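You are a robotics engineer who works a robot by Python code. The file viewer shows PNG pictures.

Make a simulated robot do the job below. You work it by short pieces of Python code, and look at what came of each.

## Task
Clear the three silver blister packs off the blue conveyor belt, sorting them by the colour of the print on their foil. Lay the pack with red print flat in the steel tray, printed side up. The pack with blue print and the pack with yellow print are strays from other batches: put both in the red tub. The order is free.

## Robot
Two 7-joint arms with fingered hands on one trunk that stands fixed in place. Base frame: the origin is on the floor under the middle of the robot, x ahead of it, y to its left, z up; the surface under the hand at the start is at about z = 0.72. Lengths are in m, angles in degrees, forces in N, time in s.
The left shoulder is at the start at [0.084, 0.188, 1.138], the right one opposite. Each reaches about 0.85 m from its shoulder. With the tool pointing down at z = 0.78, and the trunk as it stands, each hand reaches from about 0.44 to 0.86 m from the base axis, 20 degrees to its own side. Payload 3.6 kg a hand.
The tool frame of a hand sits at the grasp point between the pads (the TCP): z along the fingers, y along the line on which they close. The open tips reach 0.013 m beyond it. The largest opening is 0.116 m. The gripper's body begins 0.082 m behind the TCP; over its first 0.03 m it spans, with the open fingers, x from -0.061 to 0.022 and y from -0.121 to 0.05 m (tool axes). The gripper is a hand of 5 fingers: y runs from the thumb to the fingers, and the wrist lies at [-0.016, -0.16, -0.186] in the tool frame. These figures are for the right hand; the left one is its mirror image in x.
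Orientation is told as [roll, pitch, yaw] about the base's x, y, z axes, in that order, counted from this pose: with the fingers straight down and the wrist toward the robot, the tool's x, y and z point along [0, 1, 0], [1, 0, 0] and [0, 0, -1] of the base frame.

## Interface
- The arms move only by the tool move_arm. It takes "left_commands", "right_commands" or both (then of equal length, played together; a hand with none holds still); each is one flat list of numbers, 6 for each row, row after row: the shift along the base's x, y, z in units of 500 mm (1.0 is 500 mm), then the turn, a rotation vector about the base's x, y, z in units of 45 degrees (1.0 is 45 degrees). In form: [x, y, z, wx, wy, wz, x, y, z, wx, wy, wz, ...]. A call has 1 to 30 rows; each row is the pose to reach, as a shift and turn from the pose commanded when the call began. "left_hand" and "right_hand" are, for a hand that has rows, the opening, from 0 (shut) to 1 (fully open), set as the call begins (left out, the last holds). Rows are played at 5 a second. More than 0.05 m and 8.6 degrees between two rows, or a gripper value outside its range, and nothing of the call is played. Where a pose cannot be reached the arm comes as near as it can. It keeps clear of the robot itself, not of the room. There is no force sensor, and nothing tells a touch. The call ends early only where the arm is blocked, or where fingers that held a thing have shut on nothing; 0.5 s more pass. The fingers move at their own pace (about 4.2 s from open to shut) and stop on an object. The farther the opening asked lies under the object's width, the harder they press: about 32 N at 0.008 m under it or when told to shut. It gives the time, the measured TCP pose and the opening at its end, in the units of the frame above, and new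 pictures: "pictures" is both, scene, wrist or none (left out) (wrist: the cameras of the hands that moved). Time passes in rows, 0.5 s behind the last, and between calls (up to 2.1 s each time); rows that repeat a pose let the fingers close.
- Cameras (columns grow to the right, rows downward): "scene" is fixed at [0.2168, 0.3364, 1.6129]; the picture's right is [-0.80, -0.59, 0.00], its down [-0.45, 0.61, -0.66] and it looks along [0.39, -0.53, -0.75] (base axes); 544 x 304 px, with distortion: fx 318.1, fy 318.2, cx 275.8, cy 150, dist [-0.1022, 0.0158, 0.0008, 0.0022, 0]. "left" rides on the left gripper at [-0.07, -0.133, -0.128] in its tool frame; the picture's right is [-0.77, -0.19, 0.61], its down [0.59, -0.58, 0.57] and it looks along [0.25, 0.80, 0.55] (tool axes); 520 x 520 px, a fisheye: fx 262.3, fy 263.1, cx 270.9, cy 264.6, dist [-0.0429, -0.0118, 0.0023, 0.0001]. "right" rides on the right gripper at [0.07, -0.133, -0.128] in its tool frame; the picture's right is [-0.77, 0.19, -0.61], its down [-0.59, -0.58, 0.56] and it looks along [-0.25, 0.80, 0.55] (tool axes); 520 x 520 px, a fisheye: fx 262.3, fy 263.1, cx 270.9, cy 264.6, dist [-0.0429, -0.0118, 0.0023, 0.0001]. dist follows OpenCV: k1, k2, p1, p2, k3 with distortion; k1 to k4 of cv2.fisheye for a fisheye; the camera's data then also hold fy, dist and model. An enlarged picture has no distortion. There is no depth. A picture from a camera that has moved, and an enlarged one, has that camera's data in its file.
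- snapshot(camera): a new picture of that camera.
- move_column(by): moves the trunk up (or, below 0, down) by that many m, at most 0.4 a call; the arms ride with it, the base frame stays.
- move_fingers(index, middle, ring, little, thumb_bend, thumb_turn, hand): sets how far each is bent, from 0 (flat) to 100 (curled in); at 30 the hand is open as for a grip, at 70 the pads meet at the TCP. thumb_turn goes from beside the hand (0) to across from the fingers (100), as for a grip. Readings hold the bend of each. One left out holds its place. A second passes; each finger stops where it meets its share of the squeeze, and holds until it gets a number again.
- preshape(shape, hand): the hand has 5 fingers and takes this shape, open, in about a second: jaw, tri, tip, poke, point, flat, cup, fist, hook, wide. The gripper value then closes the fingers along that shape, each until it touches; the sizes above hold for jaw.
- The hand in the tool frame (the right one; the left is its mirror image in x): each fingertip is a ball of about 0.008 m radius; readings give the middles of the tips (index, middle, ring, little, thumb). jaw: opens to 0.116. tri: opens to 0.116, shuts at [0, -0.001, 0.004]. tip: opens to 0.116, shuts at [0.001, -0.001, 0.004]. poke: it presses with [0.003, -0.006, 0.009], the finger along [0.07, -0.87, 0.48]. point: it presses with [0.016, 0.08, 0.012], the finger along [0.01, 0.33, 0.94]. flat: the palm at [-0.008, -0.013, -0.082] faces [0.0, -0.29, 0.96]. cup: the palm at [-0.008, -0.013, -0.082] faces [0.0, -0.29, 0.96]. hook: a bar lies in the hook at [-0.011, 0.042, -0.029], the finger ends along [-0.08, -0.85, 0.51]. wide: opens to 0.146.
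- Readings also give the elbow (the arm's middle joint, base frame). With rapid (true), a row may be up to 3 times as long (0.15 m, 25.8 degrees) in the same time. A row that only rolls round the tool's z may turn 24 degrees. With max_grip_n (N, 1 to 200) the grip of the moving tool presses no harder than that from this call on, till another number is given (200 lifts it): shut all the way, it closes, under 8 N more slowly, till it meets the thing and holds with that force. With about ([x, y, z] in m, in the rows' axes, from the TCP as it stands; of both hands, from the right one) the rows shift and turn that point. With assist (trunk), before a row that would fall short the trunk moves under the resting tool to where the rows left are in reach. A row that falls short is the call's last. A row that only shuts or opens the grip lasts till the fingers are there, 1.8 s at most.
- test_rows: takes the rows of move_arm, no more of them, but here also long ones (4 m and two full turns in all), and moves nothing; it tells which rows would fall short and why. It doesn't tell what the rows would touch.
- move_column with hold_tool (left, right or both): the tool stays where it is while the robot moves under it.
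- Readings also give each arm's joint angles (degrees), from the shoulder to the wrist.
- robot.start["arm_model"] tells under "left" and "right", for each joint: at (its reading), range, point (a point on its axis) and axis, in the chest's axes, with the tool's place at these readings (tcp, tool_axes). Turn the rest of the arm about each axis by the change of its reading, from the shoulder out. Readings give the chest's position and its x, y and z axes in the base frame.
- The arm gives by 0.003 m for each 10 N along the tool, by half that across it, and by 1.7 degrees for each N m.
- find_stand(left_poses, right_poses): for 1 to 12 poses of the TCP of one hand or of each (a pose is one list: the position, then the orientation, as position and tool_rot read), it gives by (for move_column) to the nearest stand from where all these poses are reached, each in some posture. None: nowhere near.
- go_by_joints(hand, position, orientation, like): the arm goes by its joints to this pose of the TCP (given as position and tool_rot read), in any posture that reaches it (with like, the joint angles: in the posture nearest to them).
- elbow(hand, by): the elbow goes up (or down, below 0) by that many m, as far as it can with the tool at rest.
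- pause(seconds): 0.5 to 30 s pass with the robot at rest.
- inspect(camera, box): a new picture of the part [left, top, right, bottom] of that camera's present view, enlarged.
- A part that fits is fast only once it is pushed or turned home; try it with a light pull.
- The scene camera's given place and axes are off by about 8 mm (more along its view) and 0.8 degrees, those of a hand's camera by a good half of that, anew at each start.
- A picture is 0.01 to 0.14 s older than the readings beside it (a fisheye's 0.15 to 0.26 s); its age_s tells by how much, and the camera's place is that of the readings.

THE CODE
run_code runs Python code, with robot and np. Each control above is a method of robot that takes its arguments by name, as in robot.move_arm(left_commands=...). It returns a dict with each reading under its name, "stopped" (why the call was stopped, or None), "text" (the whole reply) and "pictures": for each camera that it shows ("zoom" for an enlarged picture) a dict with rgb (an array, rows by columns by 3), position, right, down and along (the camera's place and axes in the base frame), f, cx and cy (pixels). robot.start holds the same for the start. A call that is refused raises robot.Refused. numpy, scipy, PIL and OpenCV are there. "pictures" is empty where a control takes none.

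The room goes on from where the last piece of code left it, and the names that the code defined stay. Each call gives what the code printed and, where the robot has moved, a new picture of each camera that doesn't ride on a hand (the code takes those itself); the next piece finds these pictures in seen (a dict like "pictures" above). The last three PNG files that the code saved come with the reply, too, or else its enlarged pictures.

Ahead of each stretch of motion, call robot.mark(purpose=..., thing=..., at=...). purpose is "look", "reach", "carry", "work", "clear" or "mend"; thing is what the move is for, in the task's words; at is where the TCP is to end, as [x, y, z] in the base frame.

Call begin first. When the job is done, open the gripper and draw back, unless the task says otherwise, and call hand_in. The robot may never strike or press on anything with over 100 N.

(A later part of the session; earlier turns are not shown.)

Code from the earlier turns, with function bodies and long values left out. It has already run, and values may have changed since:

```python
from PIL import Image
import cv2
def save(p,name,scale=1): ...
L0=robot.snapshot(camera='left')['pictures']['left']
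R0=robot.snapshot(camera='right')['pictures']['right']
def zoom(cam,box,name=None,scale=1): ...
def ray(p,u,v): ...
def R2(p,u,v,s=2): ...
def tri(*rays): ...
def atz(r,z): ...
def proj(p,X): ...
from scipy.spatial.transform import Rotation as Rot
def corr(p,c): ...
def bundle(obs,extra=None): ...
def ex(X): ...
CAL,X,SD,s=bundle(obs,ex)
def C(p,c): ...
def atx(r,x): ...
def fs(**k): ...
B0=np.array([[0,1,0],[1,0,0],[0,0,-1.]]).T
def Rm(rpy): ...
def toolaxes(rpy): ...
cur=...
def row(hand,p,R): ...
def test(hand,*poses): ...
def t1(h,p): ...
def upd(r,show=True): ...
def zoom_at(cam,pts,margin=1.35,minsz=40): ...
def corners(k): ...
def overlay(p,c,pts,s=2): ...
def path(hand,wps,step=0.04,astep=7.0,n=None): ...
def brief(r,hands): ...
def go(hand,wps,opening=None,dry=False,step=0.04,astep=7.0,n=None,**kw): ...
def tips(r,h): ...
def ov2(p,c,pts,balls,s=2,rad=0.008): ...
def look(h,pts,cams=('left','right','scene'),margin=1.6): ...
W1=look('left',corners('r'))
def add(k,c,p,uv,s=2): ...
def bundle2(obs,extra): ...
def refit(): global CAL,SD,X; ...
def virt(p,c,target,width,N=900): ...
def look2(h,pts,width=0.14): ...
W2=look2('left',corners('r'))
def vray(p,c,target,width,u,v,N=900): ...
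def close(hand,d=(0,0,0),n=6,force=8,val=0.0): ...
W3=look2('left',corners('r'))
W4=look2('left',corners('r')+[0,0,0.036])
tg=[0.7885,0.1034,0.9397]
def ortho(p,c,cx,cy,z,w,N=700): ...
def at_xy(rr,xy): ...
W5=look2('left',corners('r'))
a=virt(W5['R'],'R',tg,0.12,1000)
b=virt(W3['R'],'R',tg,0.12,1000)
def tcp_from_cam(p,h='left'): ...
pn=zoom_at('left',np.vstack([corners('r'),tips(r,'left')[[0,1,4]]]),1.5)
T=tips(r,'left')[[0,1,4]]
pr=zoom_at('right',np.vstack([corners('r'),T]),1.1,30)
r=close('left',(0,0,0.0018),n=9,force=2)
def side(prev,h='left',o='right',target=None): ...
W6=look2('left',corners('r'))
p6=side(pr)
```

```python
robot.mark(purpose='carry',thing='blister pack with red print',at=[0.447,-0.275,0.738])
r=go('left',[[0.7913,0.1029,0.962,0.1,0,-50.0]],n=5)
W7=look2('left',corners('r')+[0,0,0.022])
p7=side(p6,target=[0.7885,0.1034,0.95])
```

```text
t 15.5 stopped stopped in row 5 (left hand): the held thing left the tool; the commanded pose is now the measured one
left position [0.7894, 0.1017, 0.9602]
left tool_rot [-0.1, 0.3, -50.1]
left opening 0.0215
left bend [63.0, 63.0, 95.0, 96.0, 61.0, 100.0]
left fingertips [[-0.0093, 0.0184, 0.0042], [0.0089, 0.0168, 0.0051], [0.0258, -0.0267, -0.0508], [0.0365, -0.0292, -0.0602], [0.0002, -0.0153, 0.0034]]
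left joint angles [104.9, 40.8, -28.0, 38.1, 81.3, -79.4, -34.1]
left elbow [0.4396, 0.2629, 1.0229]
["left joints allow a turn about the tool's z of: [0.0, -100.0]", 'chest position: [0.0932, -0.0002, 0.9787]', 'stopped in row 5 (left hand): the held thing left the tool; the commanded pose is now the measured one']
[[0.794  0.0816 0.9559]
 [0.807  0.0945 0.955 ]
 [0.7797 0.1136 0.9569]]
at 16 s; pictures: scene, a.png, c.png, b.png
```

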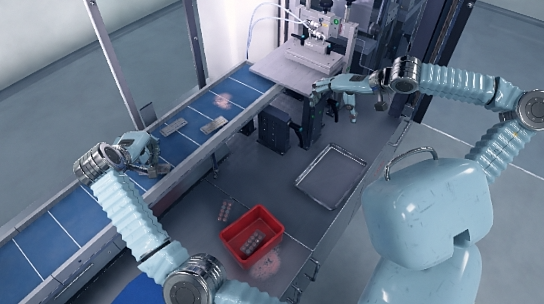

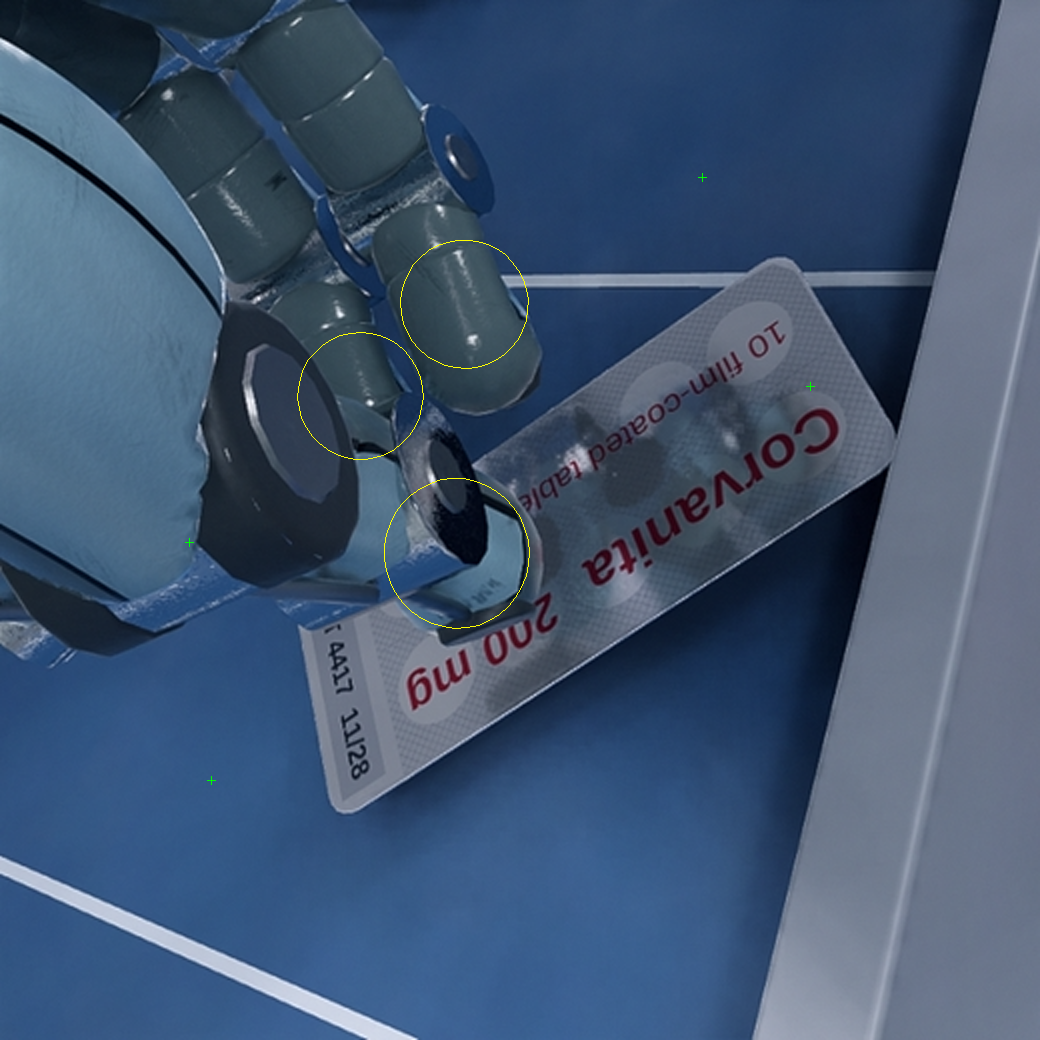

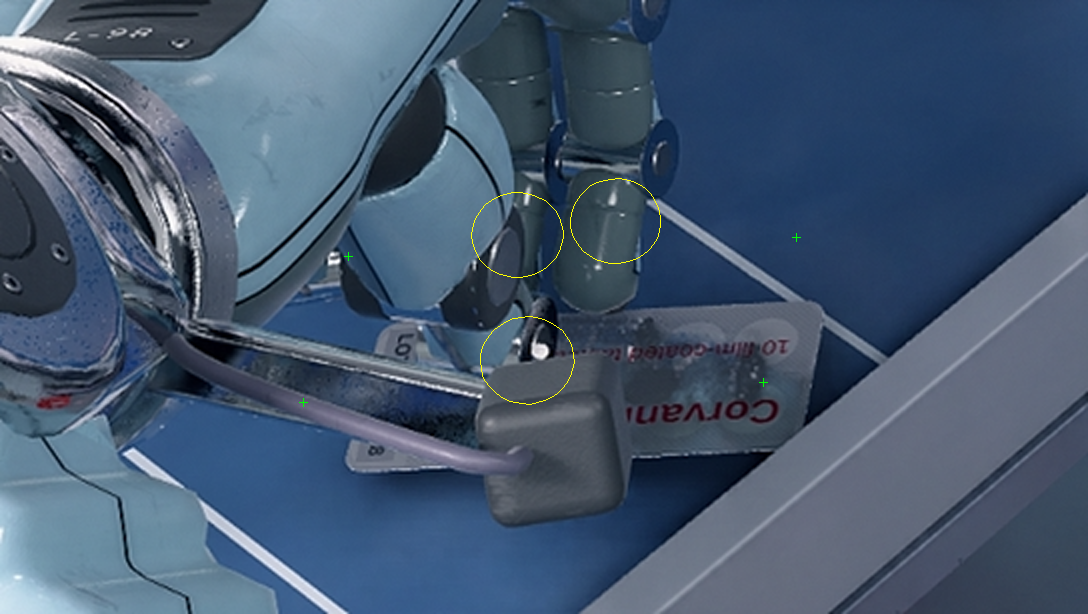

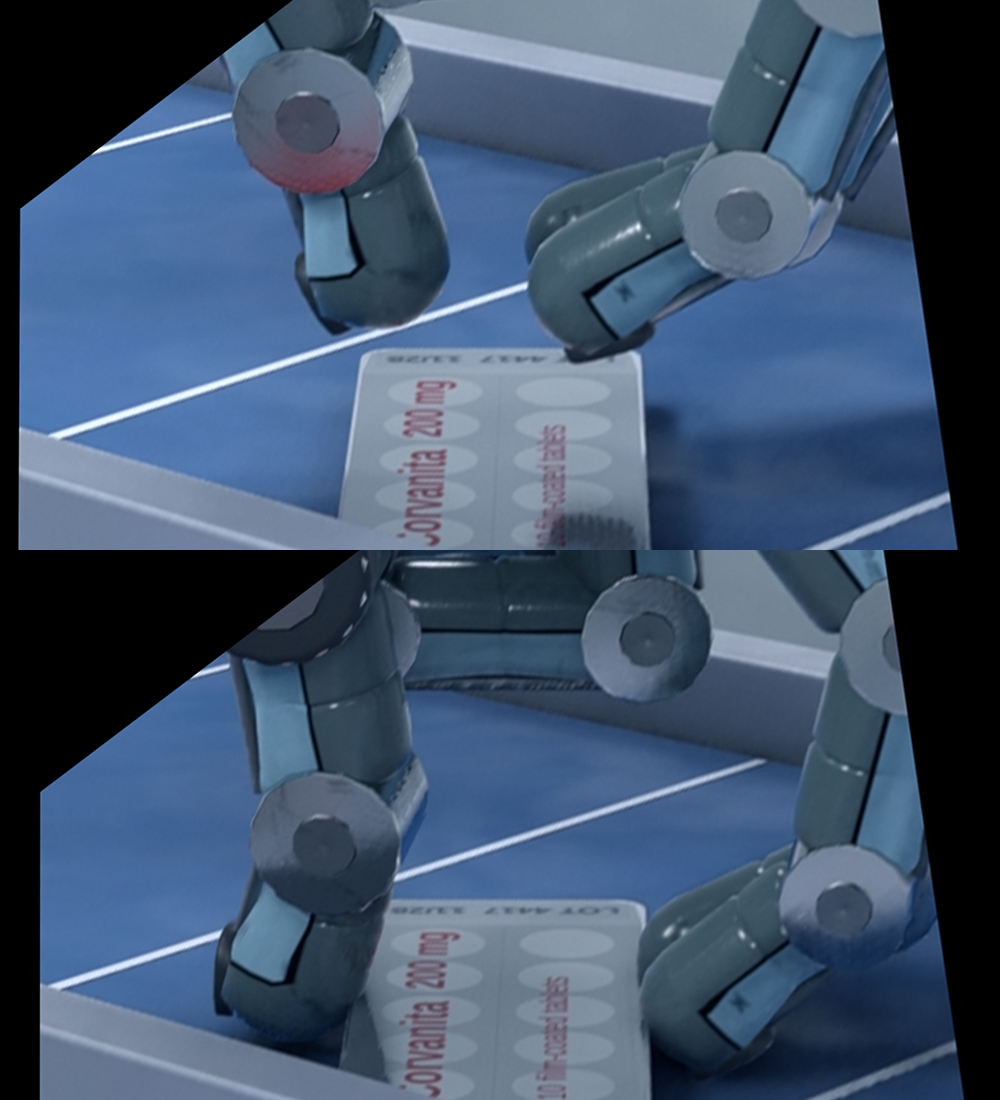

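```python
cur['left']=(np.array(r['left_position']),Rm(r['left_tool_rot']))
def fk(h,q,chest=(0.0932,0,0.9787),ax=None):
    m=robot.start['arm_model'][h]; p=np.array(m['tcp']);A=np.array(m['tool_axes']).T
    for i in range(6,-1,-1):
        R=Rot.from_rotvec(np.array(m['axis'][i])*np.radians(q[i]-m['at'][i])).as_matrix();c=np.array(m['point'][i])
        p=c+R@(p-c);A=R@A
    Cx=np.array(ax if ax is not None else r['chest axes']).T
    return np.array(chest)+Cx@p,Rot.from_matrix(Cx@A@B0.T).as_euler('xyz',degrees=True)
for n,q in dict(W1=[108.6, 40.6, -29.2, 31.9, 83.9, -81.3, -39.0],W2=[102.3, 41.3, -28.3, 39.3, 83.6, -78.5, -36.7],W3=[102.4, 41.0, -28.3, 38.8, 83.6, -78.3, -37.0],W4=[109.5, 39.4, -28.5, 29.6, 82.8, -81.0, -39.9],W5=[101.0, 41.7, -27.9, 42.9, 81.5, -77.7, -32.6],W6=[101.2, 41.6, -27.9, 42.4, 81.5, -77.9, -32.8],W7=r['left_joint angles']).items(): print(n,*fk('left',q))
def linesp(p):
    im=ortho(p,'L',0.77,0.10,0.925,0.16,1600).astype(float)[...,0]
    prof=im[860:940].mean(0); out=[]
    for a,b in ((150,450),(1150,1400)):
        s=prof[a:b]; i=s.argmax(); w=np.clip(s[max(0,i-25):i+25]-s.max()*0.5,0,None); out.append(a+max(0,i-25)+(w*np.arange(len(w))).sum()/w.sum())
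    sp=(out[1]-out[0])*0.0001; h=C(p,'L')['position'][2]-0.925
    return np.round(out,1),sp,h*0.1/sp
for n,W in dict(W1=W1,W2=W2,W3=W3,W4=W4,W5=W5,W6=W6,W7=W7).items(): print(n,linesp(W['L']))
p=zoom_at('right',corners('b'),1.1,20); Image.fromarray(virt(p,'R',corners('b').mean(0),0.09,1100)[350:800]).save('a.png')
p=zoom_at('scene',[[0.63,0.0,0.72],[0.6,0.06,0.72],[0.6,-0.04,0.72]],1.1,20); save(p,'b.png',2)
```

```text
W1 [0.7862 0.1074 0.9761] [ -0.2559   0.1085 -52.3995]
W2 [0.7882 0.1039 0.9416] [ -0.1251  -0.1679 -52.2832]
W3 [0.7892 0.1024 0.9405] [ -0.1681  -0.2563 -52.3484]
W4 [0.7895 0.1034 0.9761] [ -0.2466  -0.0038 -52.2488]
W5 [0.7888 0.1024 0.941 ] [  0.0432  -0.0072 -50.0805]
W6 [0.7888 0.1029 0.9409] [ -0.1019   0.1533 -50.0868]
W7 [0.7893 0.1017 0.9615] [ -0.0981   0.1816 -50.229 ]
W1 (array([ 183.8, 1182.4]), np.float64(0.0998577364534123), np.float64(0.17949072206666503))
W2 (array([ 260.3, 1184.3]), np.float64(0.09239767290891393), np.float64(0.1553442786856992))
W3 (array([ 255.7, 1184.5]), np.float64(0.09287822507518013), np.float64(0.15378405717335983))
W4 (array([ 342.2, 1182.4]), np.float64(0.08401847488471972), np.float64(0.21201962142531391))
W5 (array([ 259.8, 1184.3]), np.float64(0.09245271058336896), np.float64(0.15514226099443532))
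W6 (array([ 266.4, 1177.5]), np.float64(0.0911098242115725), np.float64(0.1580929481433815))
W7 (array([ 316.8, 1198.7]), np.float64(0.08818602079645653), np.float64(0.1869185475362622))
at 16 s; pictures: a.png, b.png
```

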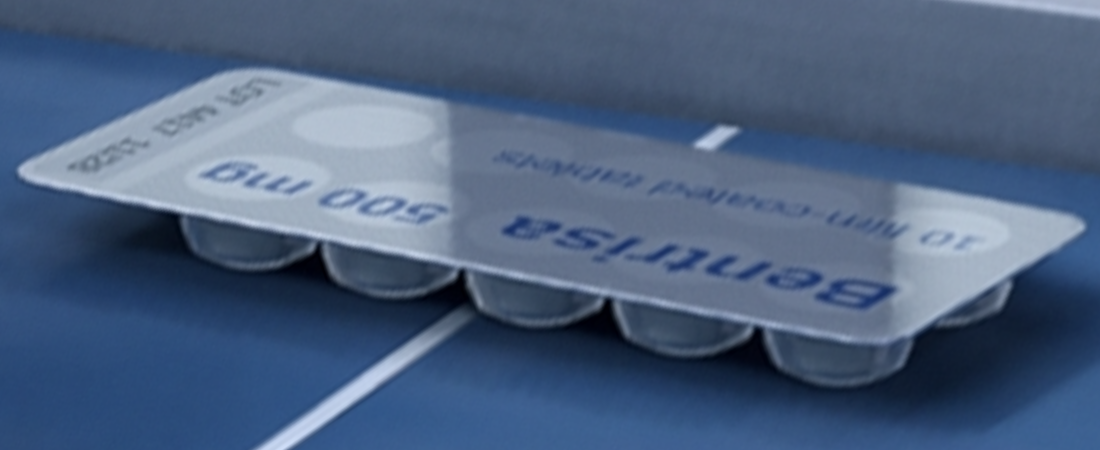

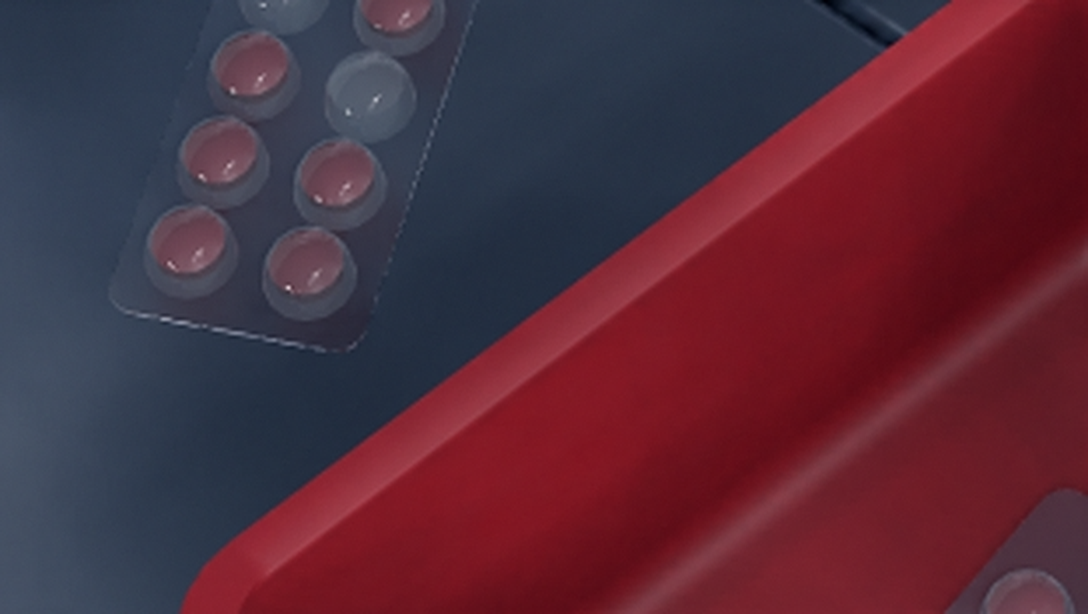

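```python
def rect(c,yaw,z=0.932,L=0.0835,Wd=0.0353):
    A=toolaxes([0,0,yaw]);c=np.r_[c[:2],z]
    return np.array([c+sx*L/2*A[:,0]+sy*Wd/2*A[:,1] for sx,sy in ((1,1),(1,-1),(-1,-1),(-1,1))])
def show_rect(views,c,yaw,name,z=0.932,w=0.12,N=600):
    ims=[]
    for p,cc in views:
        im=ortho(p,cc,c[0],c[1],z,w,N).copy();Rr=rect(c,yaw)
        uv=np.c_[N/2-(Rr[:,1]-c[1])/w*N,N/2-(Rr[:,0]-c[0])/w*N]
        cv2.polylines(im,[np.round(uv).astype(np.int32)],True,(0,255,0),1);ims.append(im)
    Image.fromarray(np.hstack(ims)).save(name)
pS=zoom_at('scene',corners('r'),1.8);pR=zoom_at('right',corners('r'),1.5,25)
show_rect([(pS,'S'),(pR,'R')],[0.7872,0.1016],-50,'a.png')
```

```text
at 16 s; pictures: a.png
```

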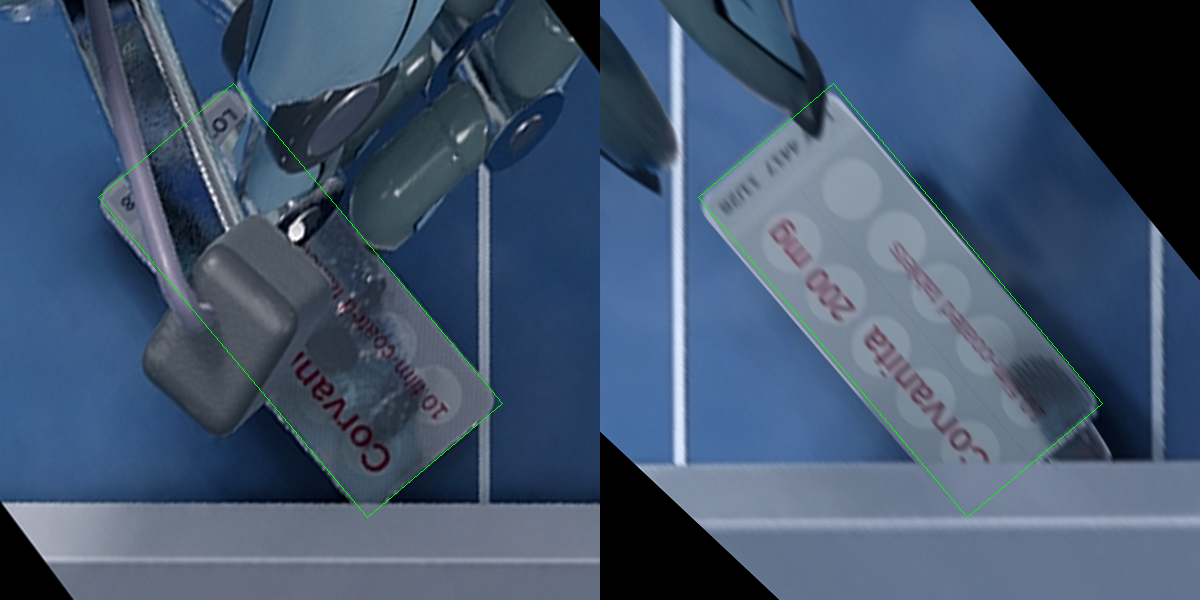

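```python
robot.mark(purpose='mend',thing='blister pack with red print',at=[0.786,0.096,0.941])
r=go('left',[[0.7878,0.0930,0.9485,0.1,0,-50.3]],opening=0.35,n=6)
def sv(name='b.png',target=None,w=0.1,cam='right',prev=None):
    target=np.array(target if target is not None else tg)
    pts=target+np.array([[a,b,c] for a in(-1,1) for b in(-1,1) for c in(-.7,.7)])*w*0.36
    p=zoom_at(cam,pts,1.0,20); im=virt(p,cam[0].upper(),target,w,1000)[150:800]
    Image.fromarray(im).save(name); return p
p8=sv()
```

```text
t 17.8 stopped None
left position [0.7889, 0.092, 0.9489]
left tool_rot [-0.1, 0.3, -50.1]
left opening 0.0401
left bend [56.0, 56.0, 95.0, 96.0, 56.0, 100.0]
left fingertips [[-0.0081, 0.028, 0.0051], [0.009, 0.0278, 0.0048], [0.0258, -0.0267, -0.0508], [0.0365, -0.0292, -0.0602], [-0.0004, -0.0281, 0.004]]
left joint angles [102.6, 40.8, -27.9, 42.1, 80.8, -78.4, -31.7]
left elbow [0.4406, 0.2668, 1.0119]
["left joints allow a turn about the tool's z of: [0.0, -100.0]", 'chest position: [0.0933, -0.0001, 0.9786]']
at 18 s; pictures: scene, b.png
```

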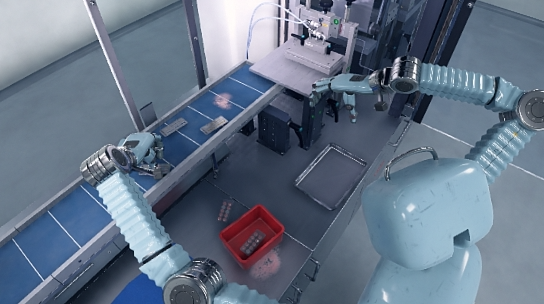

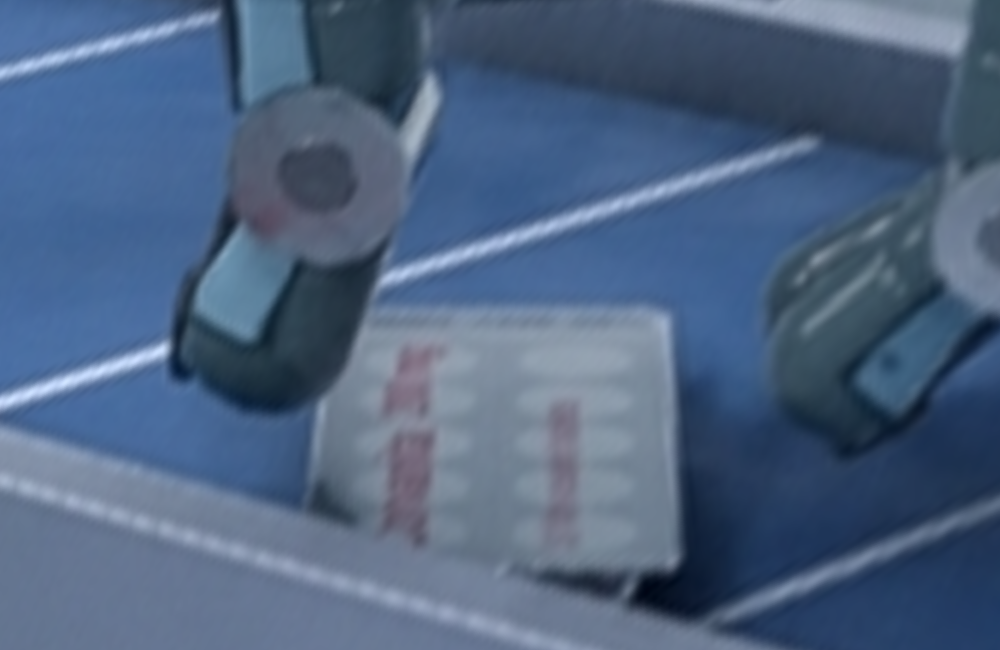

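```python
ty=toolaxes([0,0,-50.3])[:,1];tx=toolaxes([0,0,-50.3])[:,0]
def rel(h,d,n=3,**kw):
    p,R=cur[h]; return go(h,[list(p+np.array(d))+list(R.as_euler('xyz',degrees=True))],n=n,**kw)
def sv(name='b.png',target=None,w=0.1,cam='right',px=None):
    target=np.array(target if target is not None else tg); c=cam[0].upper()
    f=robot.snapshot(camera=cam)['pictures'][cam]; u,v=proj(C(f,c),target)[0]
    hs=px or 0.5*w*f['f']/np.linalg.norm(target-f['position'])
    p=zoom(cam,[int(max(0,u-hs)),int(max(0,v-hs)),int(u+hs+1),int(v+hs+1)]); im=virt(p,c,target,w,1000)[100:800]
    Image.fromarray(im).save(name); return p
sv('a.png')
robot.mark(purpose='work',thing='blister pack with red print',at=[0.7888,0.0918,0.9425])
r=rel('left',0.0015*ty+[0,0,-0.0065],n=4)
p9=sv('b.png'); save(zoom_at('left',corners('r'),1.5),'c.png',2)
```

```text
t 19.1 stopped None
left position [0.7893, 0.0916, 0.9423]
left tool_rot [-0.1, 0.2, -50.2]
left opening 0.0401
left bend [56.0, 56.0, 95.0, 96.0, 56.0, 100.0]
left fingertips [[-0.0081, 0.028, 0.0051], [0.009, 0.0278, 0.0048], [0.0258, -0.0267, -0.0508], [0.0365, -0.0292, -0.0602], [-0.0004, -0.0281, 0.004]]
left joint angles [101.8, 40.6, -27.9, 42.6, 80.7, -77.9, -31.7]
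left elbow [0.4412, 0.2633, 1.0074]
["left joints allow a turn about the tool's z of: [0.0, -100.0]", 'chest position: [0.0933, -0.0001, 0.9786]']
at 19 s; pictures: scene, a.png, b.png, c.png
```

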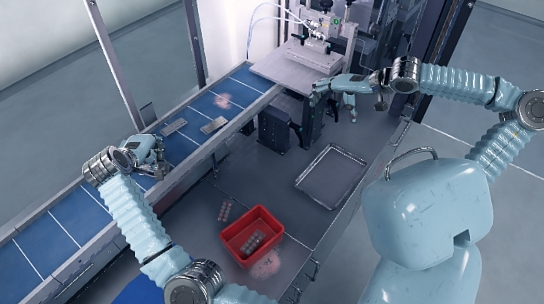

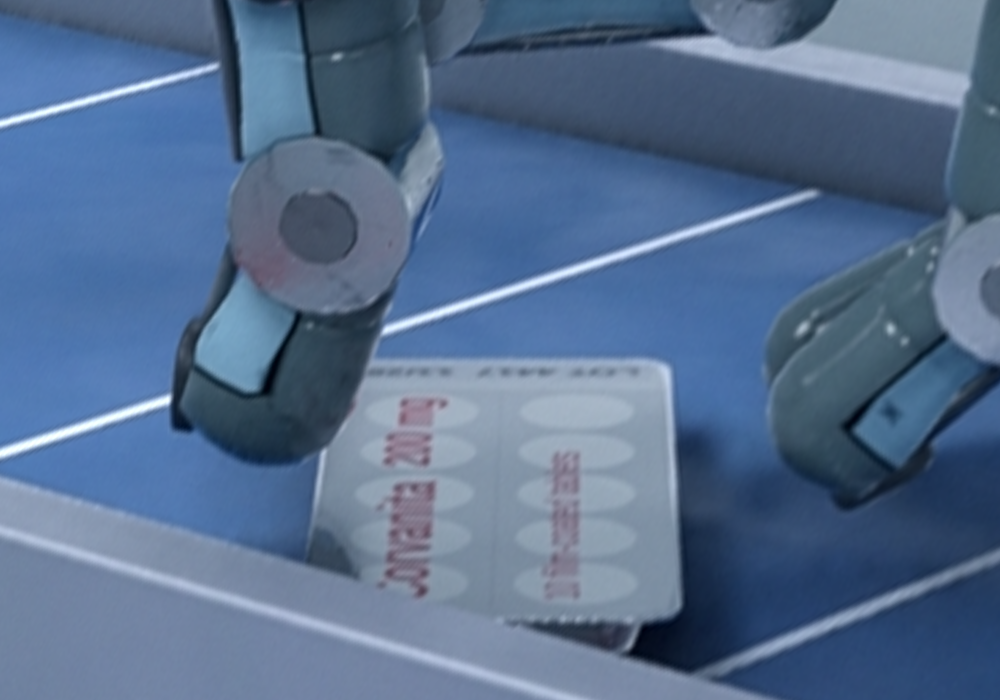

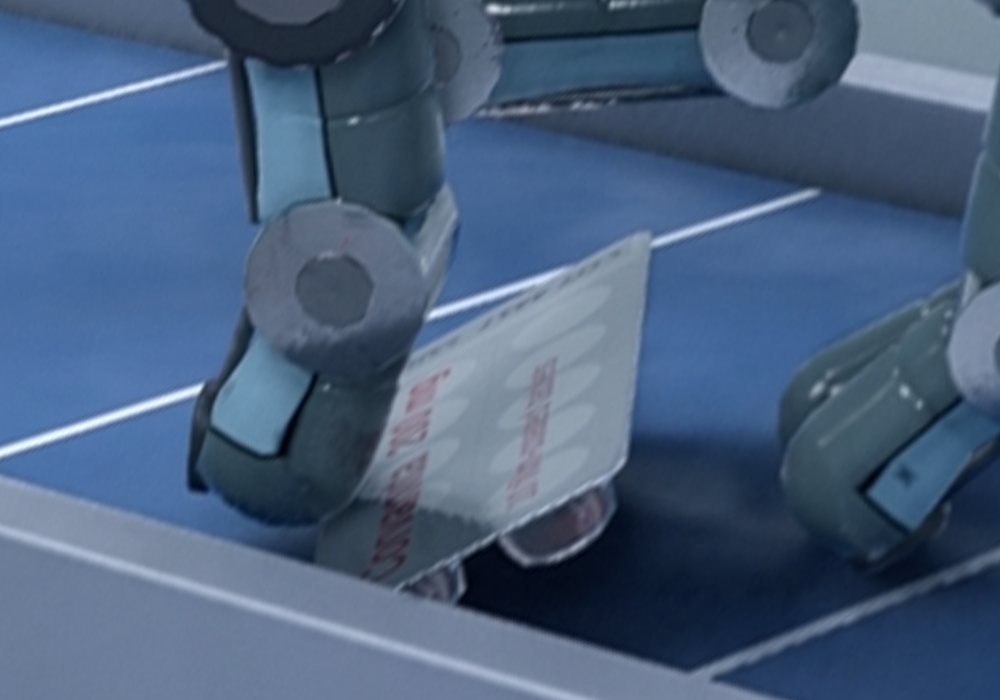

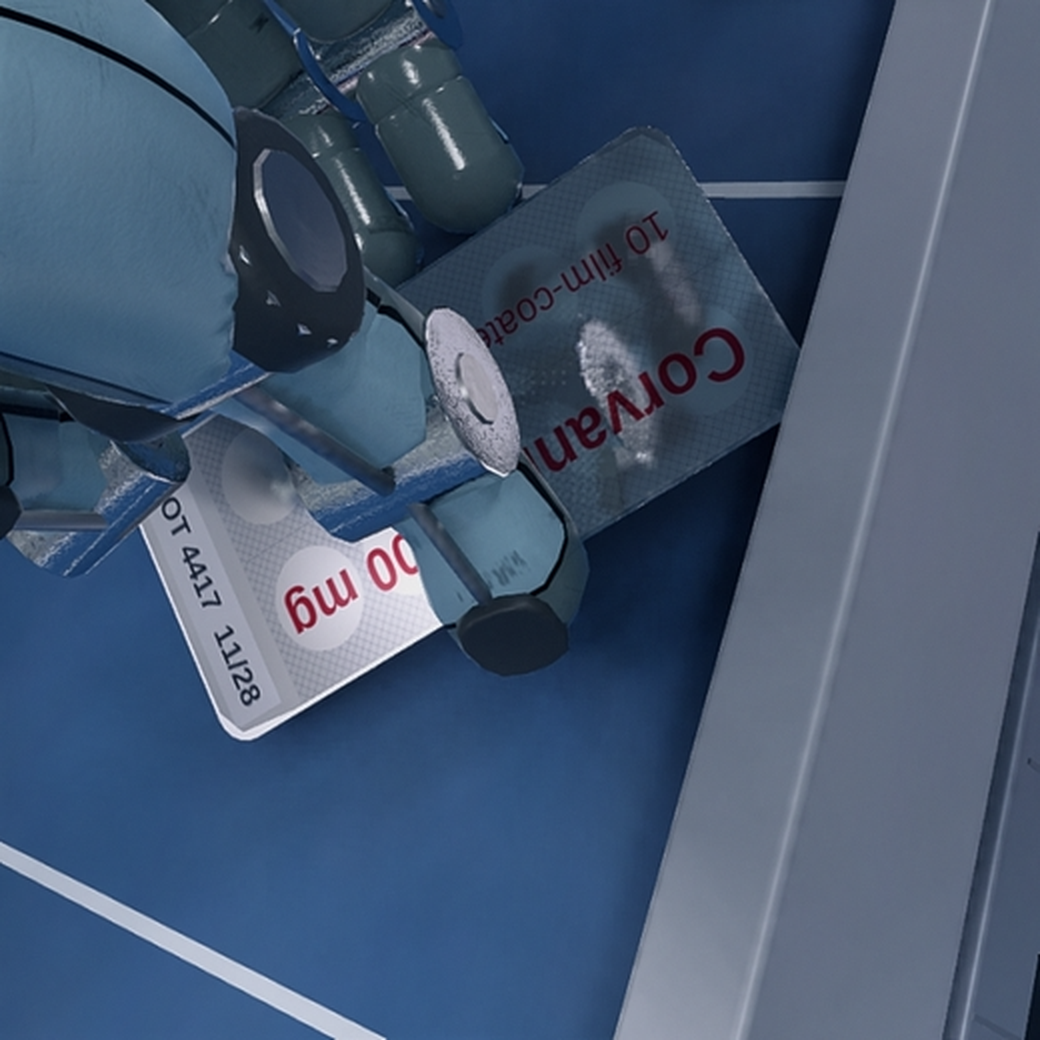

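```python
r=rel('left',-0.005*ty+[0,0,-0.0018],n=3,opening=0.26,max_grip_n=5)
p10=sv('b.png'); save(zoom_at('left',corners('r'),1.5),'c.png',2)
```

```text
t 20.3 stopped None
left position [0.7863, 0.0953, 0.9412]
left tool_rot [0.0, 0.2, -50.1]
left opening 0.027
left bend [60.0, 60.0, 96.0, 97.0, 59.0, 100.0]
left fingertips [[-0.0088, 0.023, 0.0047], [0.0099, 0.0228, 0.0051], [0.0263, -0.0267, -0.0539], [0.0377, -0.0292, -0.0621], [0.0, -0.0232, 0.0041]]
left joint angles [100.7, 41.4, -27.6, 44.6, 80.8, -78.0, -31.0]
left elbow [0.44, 0.274, 1.0046]
["left joints allow a turn about the tool's z of: [0.0, -100.0]", 'chest position: [0.0933, -0.0001, 0.9786]']
at 20 s; pictures: scene, b.png, c.png
```

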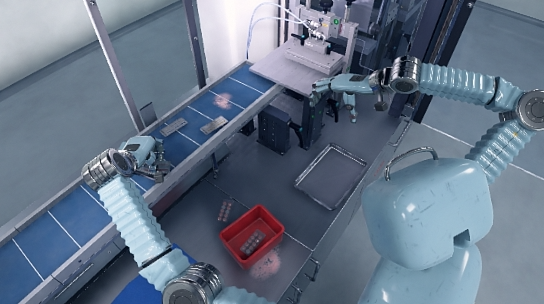

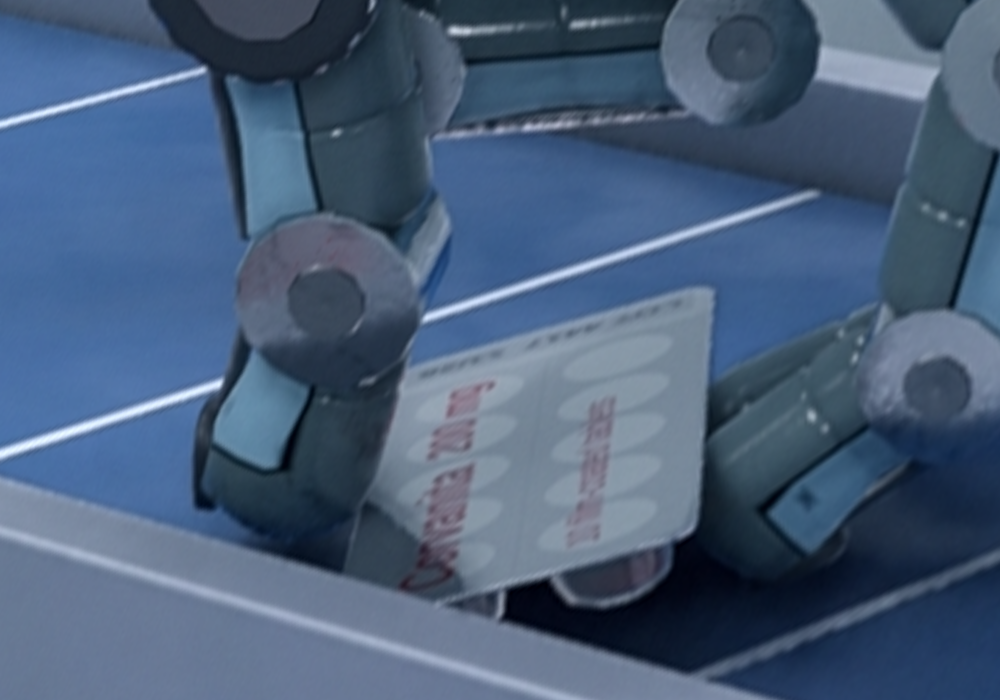

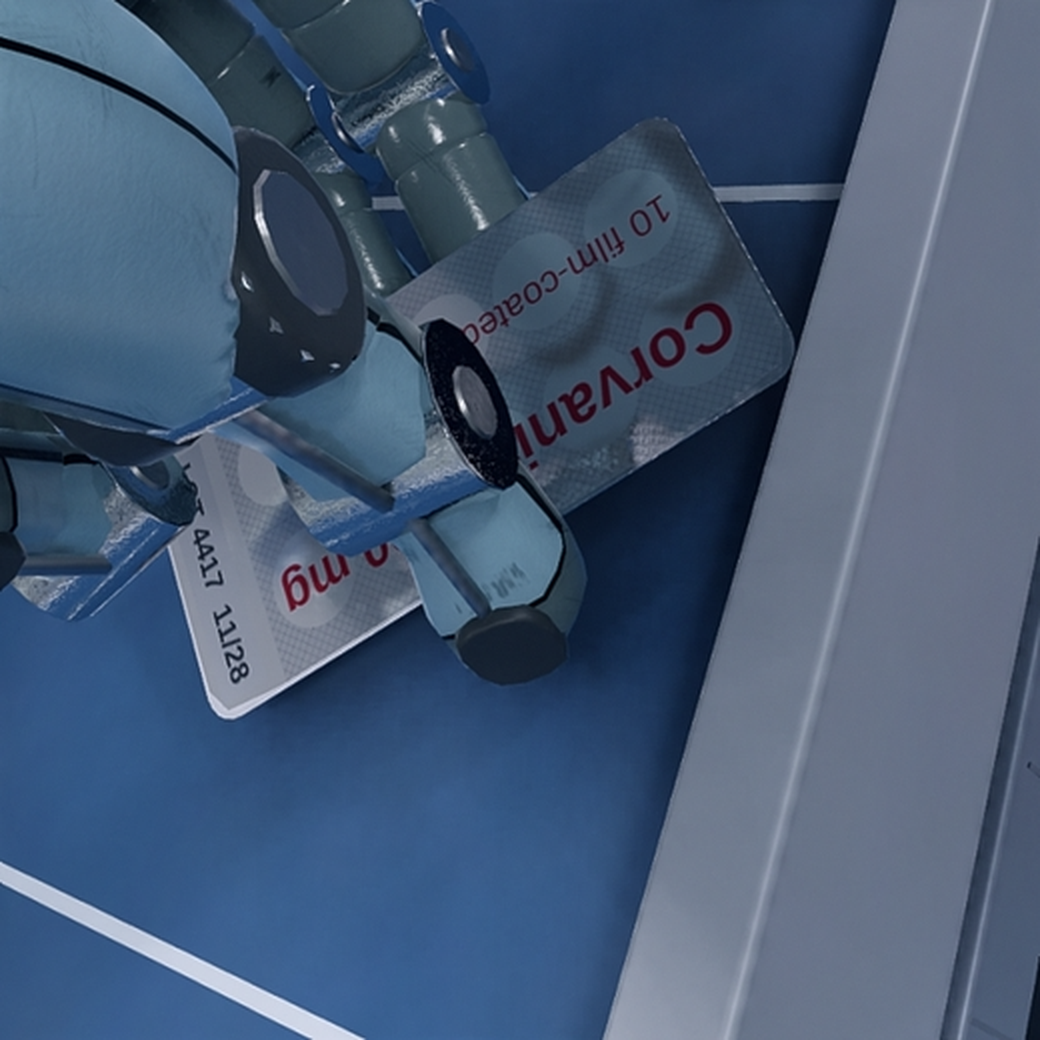

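```python
r=close('left',(0,0,0),n=7,force=4)
p11=sv('b.png'); save(zoom_at('left',corners('r'),1.5),'c.png',2)
```

```text
t 21.8 stopped None
left position [0.786, 0.0944, 0.942]
left tool_rot [-0.1, 0.1, -50.3]
left opening 0.027
left bend [61.0, 61.0, 100.0, 100.0, 60.0, 100.0]
left fingertips [[-0.0087, 0.0207, 0.0054], [0.0096, 0.0207, 0.0038], [0.0255, -0.026, -0.0604], [0.0366, -0.0282, -0.068], [0.0, -0.0189, 0.0029]]
left joint angles [100.8, 41.4, -27.6, 44.5, 80.8, -78.0, -31.0]
left elbow [0.44, 0.274, 1.0046]
["left joints allow a turn about the tool's z of: [0.0, -100.0]", 'chest position: [0.0932, -0.0002, 0.9786]']
at 22 s; pictures: scene, b.png, c.png
```

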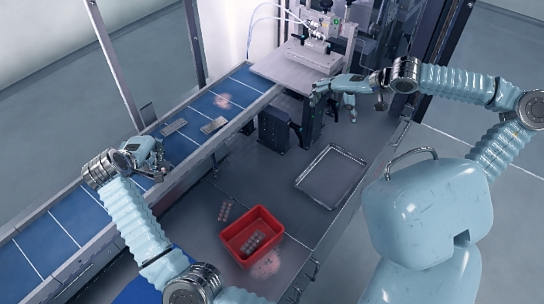

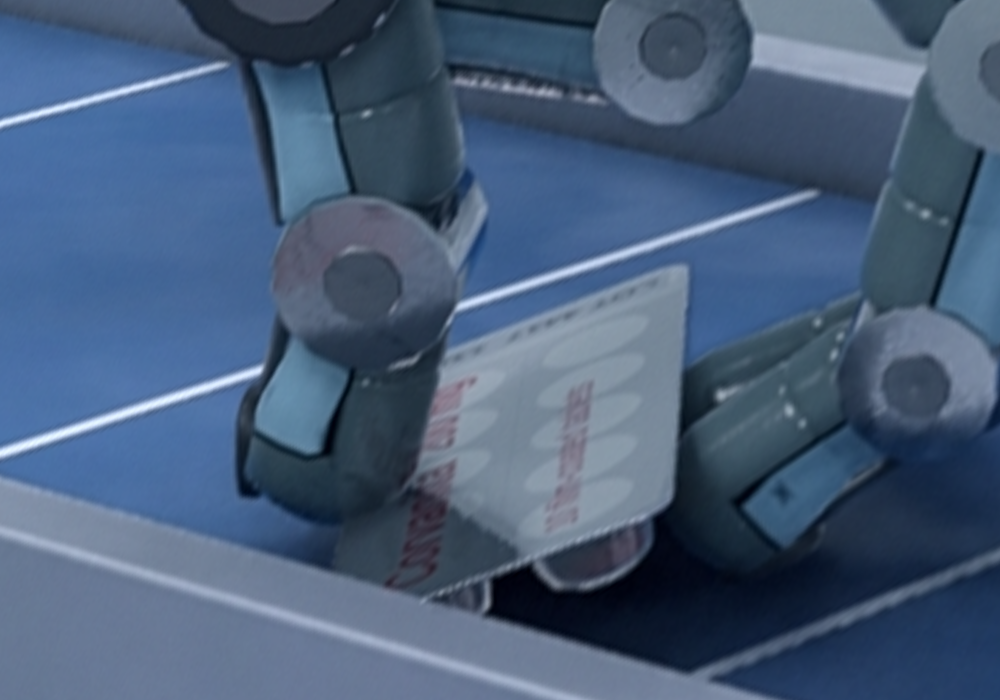

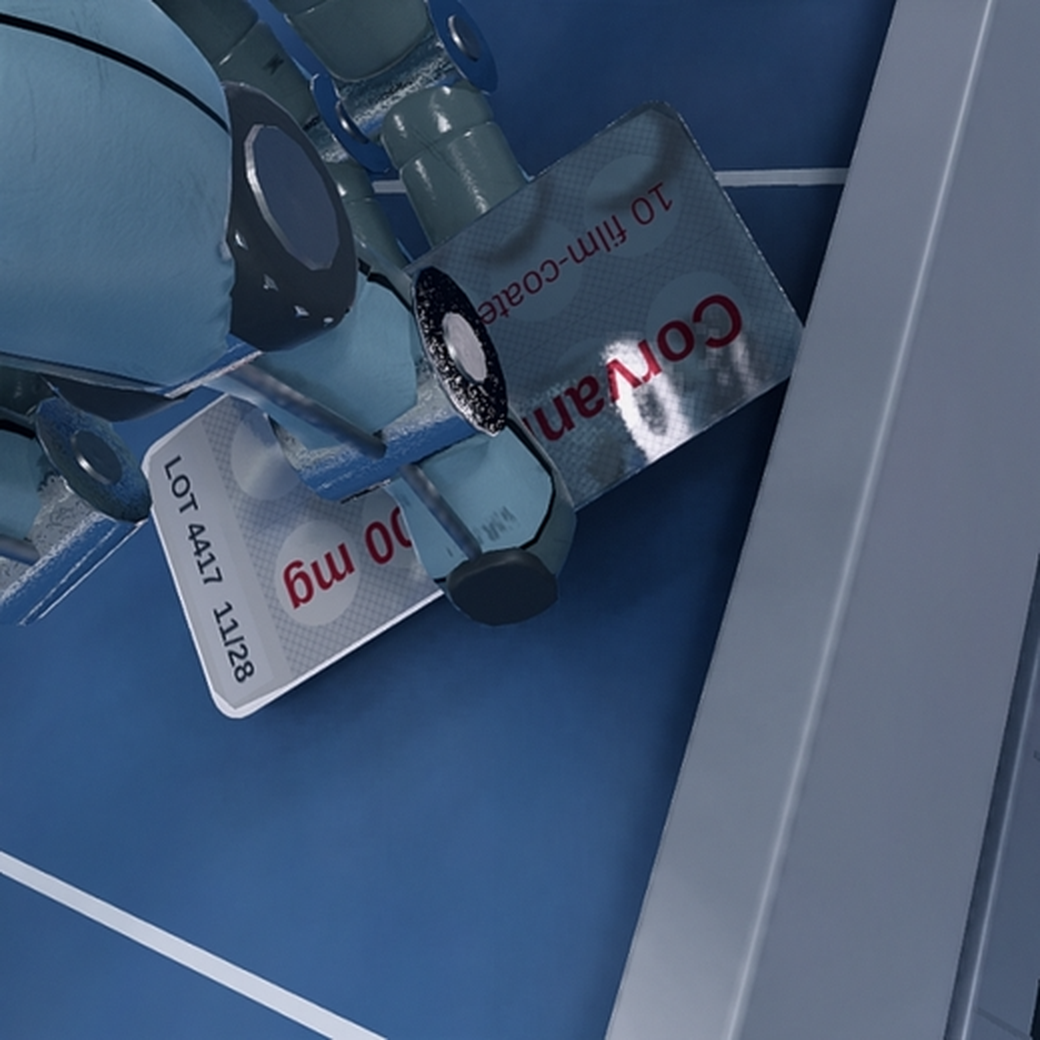

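```python
r=close('left',(0,0,-0.0007),n=2,force=4,val=0.245)
p12=sv('b.png')
```

```text
t 22.7 stopped None
left position [0.7856, 0.0958, 0.9404]
left tool_rot [0.0, 0.2, -50.2]
left opening 0.0278
left bend [60.0, 60.0, 96.0, 97.0, 60.0, 100.0]
left fingertips [[-0.0087, 0.0207, 0.0054], [0.0097, 0.0224, 0.0051], [0.0246, -0.0264, -0.0523], [0.0368, -0.0304, -0.0607], [-0.0004, -0.0232, 0.004]]
left joint angles [100.6, 41.5, -27.6, 44.7, 80.8, -78.0, -31.0]
left elbow [0.44, 0.2716, 1.0027]
["left joints allow a turn about the tool's z of: [0.0, -100.0]", 'chest position: [0.0933, 0.0, 0.9786]']
at 23 s; pictures: scene, b.png
```

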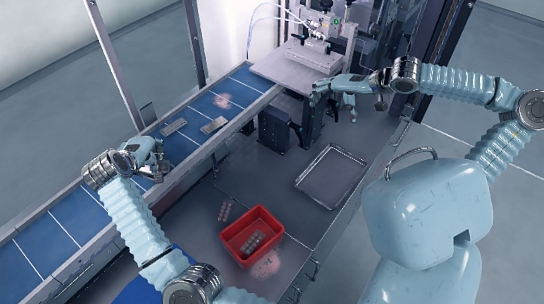

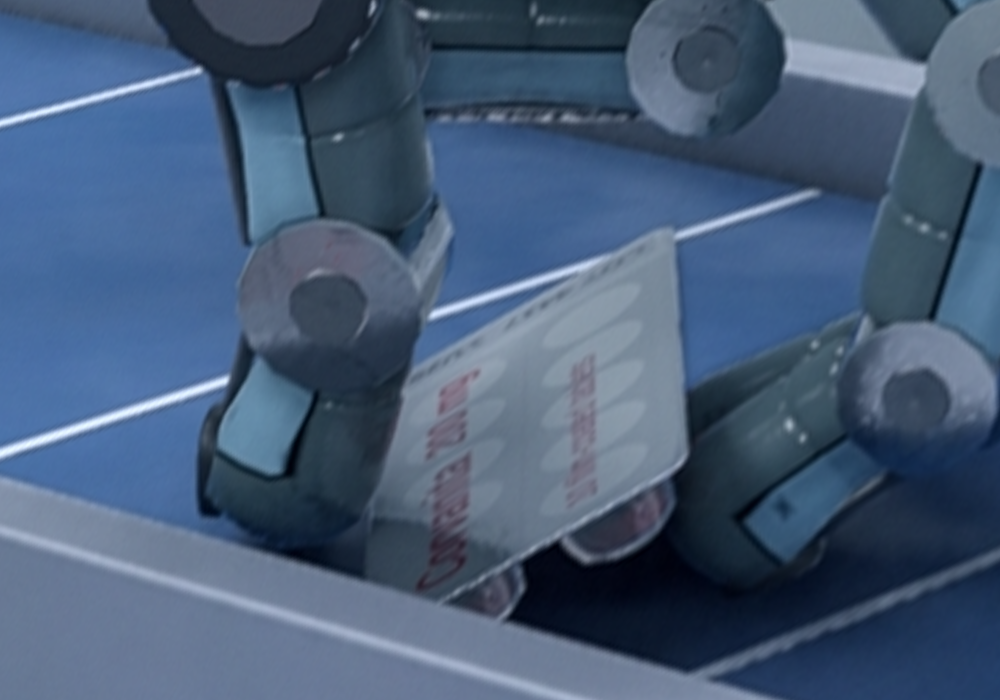

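```python
r=close('left',(0,0,0),n=9,force=4)
p13=sv('b.png'); save(zoom_at('left',corners('r'),1.5),'c.png',2)
```

```text
t 25.7 stopped None
left position [0.7857, 0.0956, 0.9407]
left tool_rot [0.0, 0.2, -50.2]
left opening 0.0038
left bend [71.0, 71.0, 100.0, 100.0, 65.0, 100.0]
left fingertips [[-0.0092, 0.0047, 0.0051], [0.0094, 0.0046, 0.0041], [0.0245, -0.0268, -0.0599], [0.0376, -0.0287, -0.0686], [-0.0005, -0.0155, 0.0031]]
left joint angles [100.6, 41.5, -27.6, 44.7, 80.8, -78.0, -31.0]
left elbow [0.44, 0.2716, 1.0027]
["left joints allow a turn about the tool's z of: [0.0, -100.0]", 'chest position: [0.0933, -0.0001, 0.9786]']
at 26 s; pictures: scene, b.png, c.png
```

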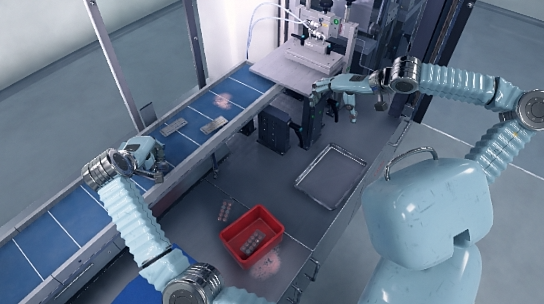

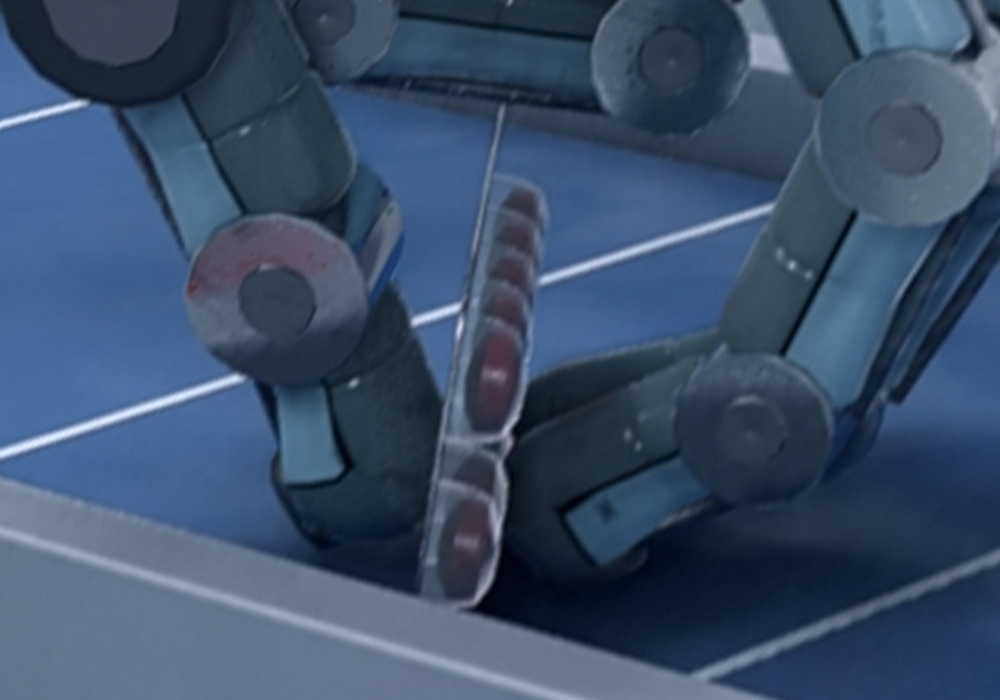

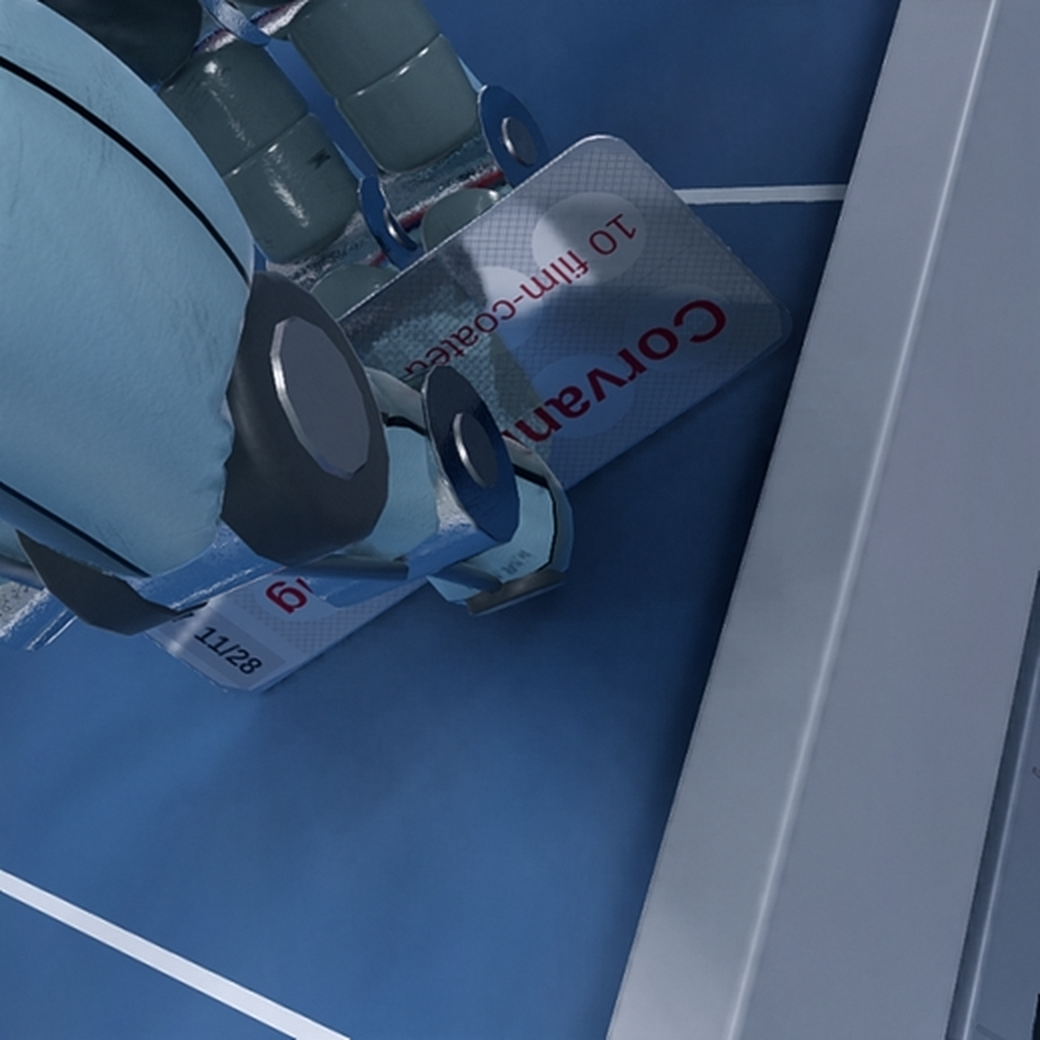

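```python
robot.mark(purpose='carry',thing='blister pack with red print',at=[0.447,-0.275,0.738])
r=rel('left',[0.001,-0.001,0.04],n=4)
p14=sv('b.png',target=r['left_position']); save(zoom_at('left',corners('r')+[0,0,0.04],1.5),'c.png',2)
```

```text
t 26.9 stopped None
left position [0.7888, 0.0935, 0.9796]
left tool_rot [-0.1, 0.2, -50.2]
left opening 0.0038
left bend [71.0, 71.0, 100.0, 100.0, 65.0, 100.0]
left fingertips [[-0.0092, 0.0047, 0.0051], [0.0082, 0.0051, 0.0044], [0.0245, -0.0268, -0.0599], [0.0376, -0.0287, -0.0686], [-0.0005, -0.0155, 0.0031]]
left joint angles [107.7, 40.0, -27.7, 36.2, 80.3, -80.7, -33.4]
left elbow [0.4397, 0.2528, 1.0372]
["left joints allow a turn about the tool's z of: [0.0, -100.0]", 'chest position: [0.0933, -0.0001, 0.9786]']
at 27 s; pictures: scene, b.png, c.png
```

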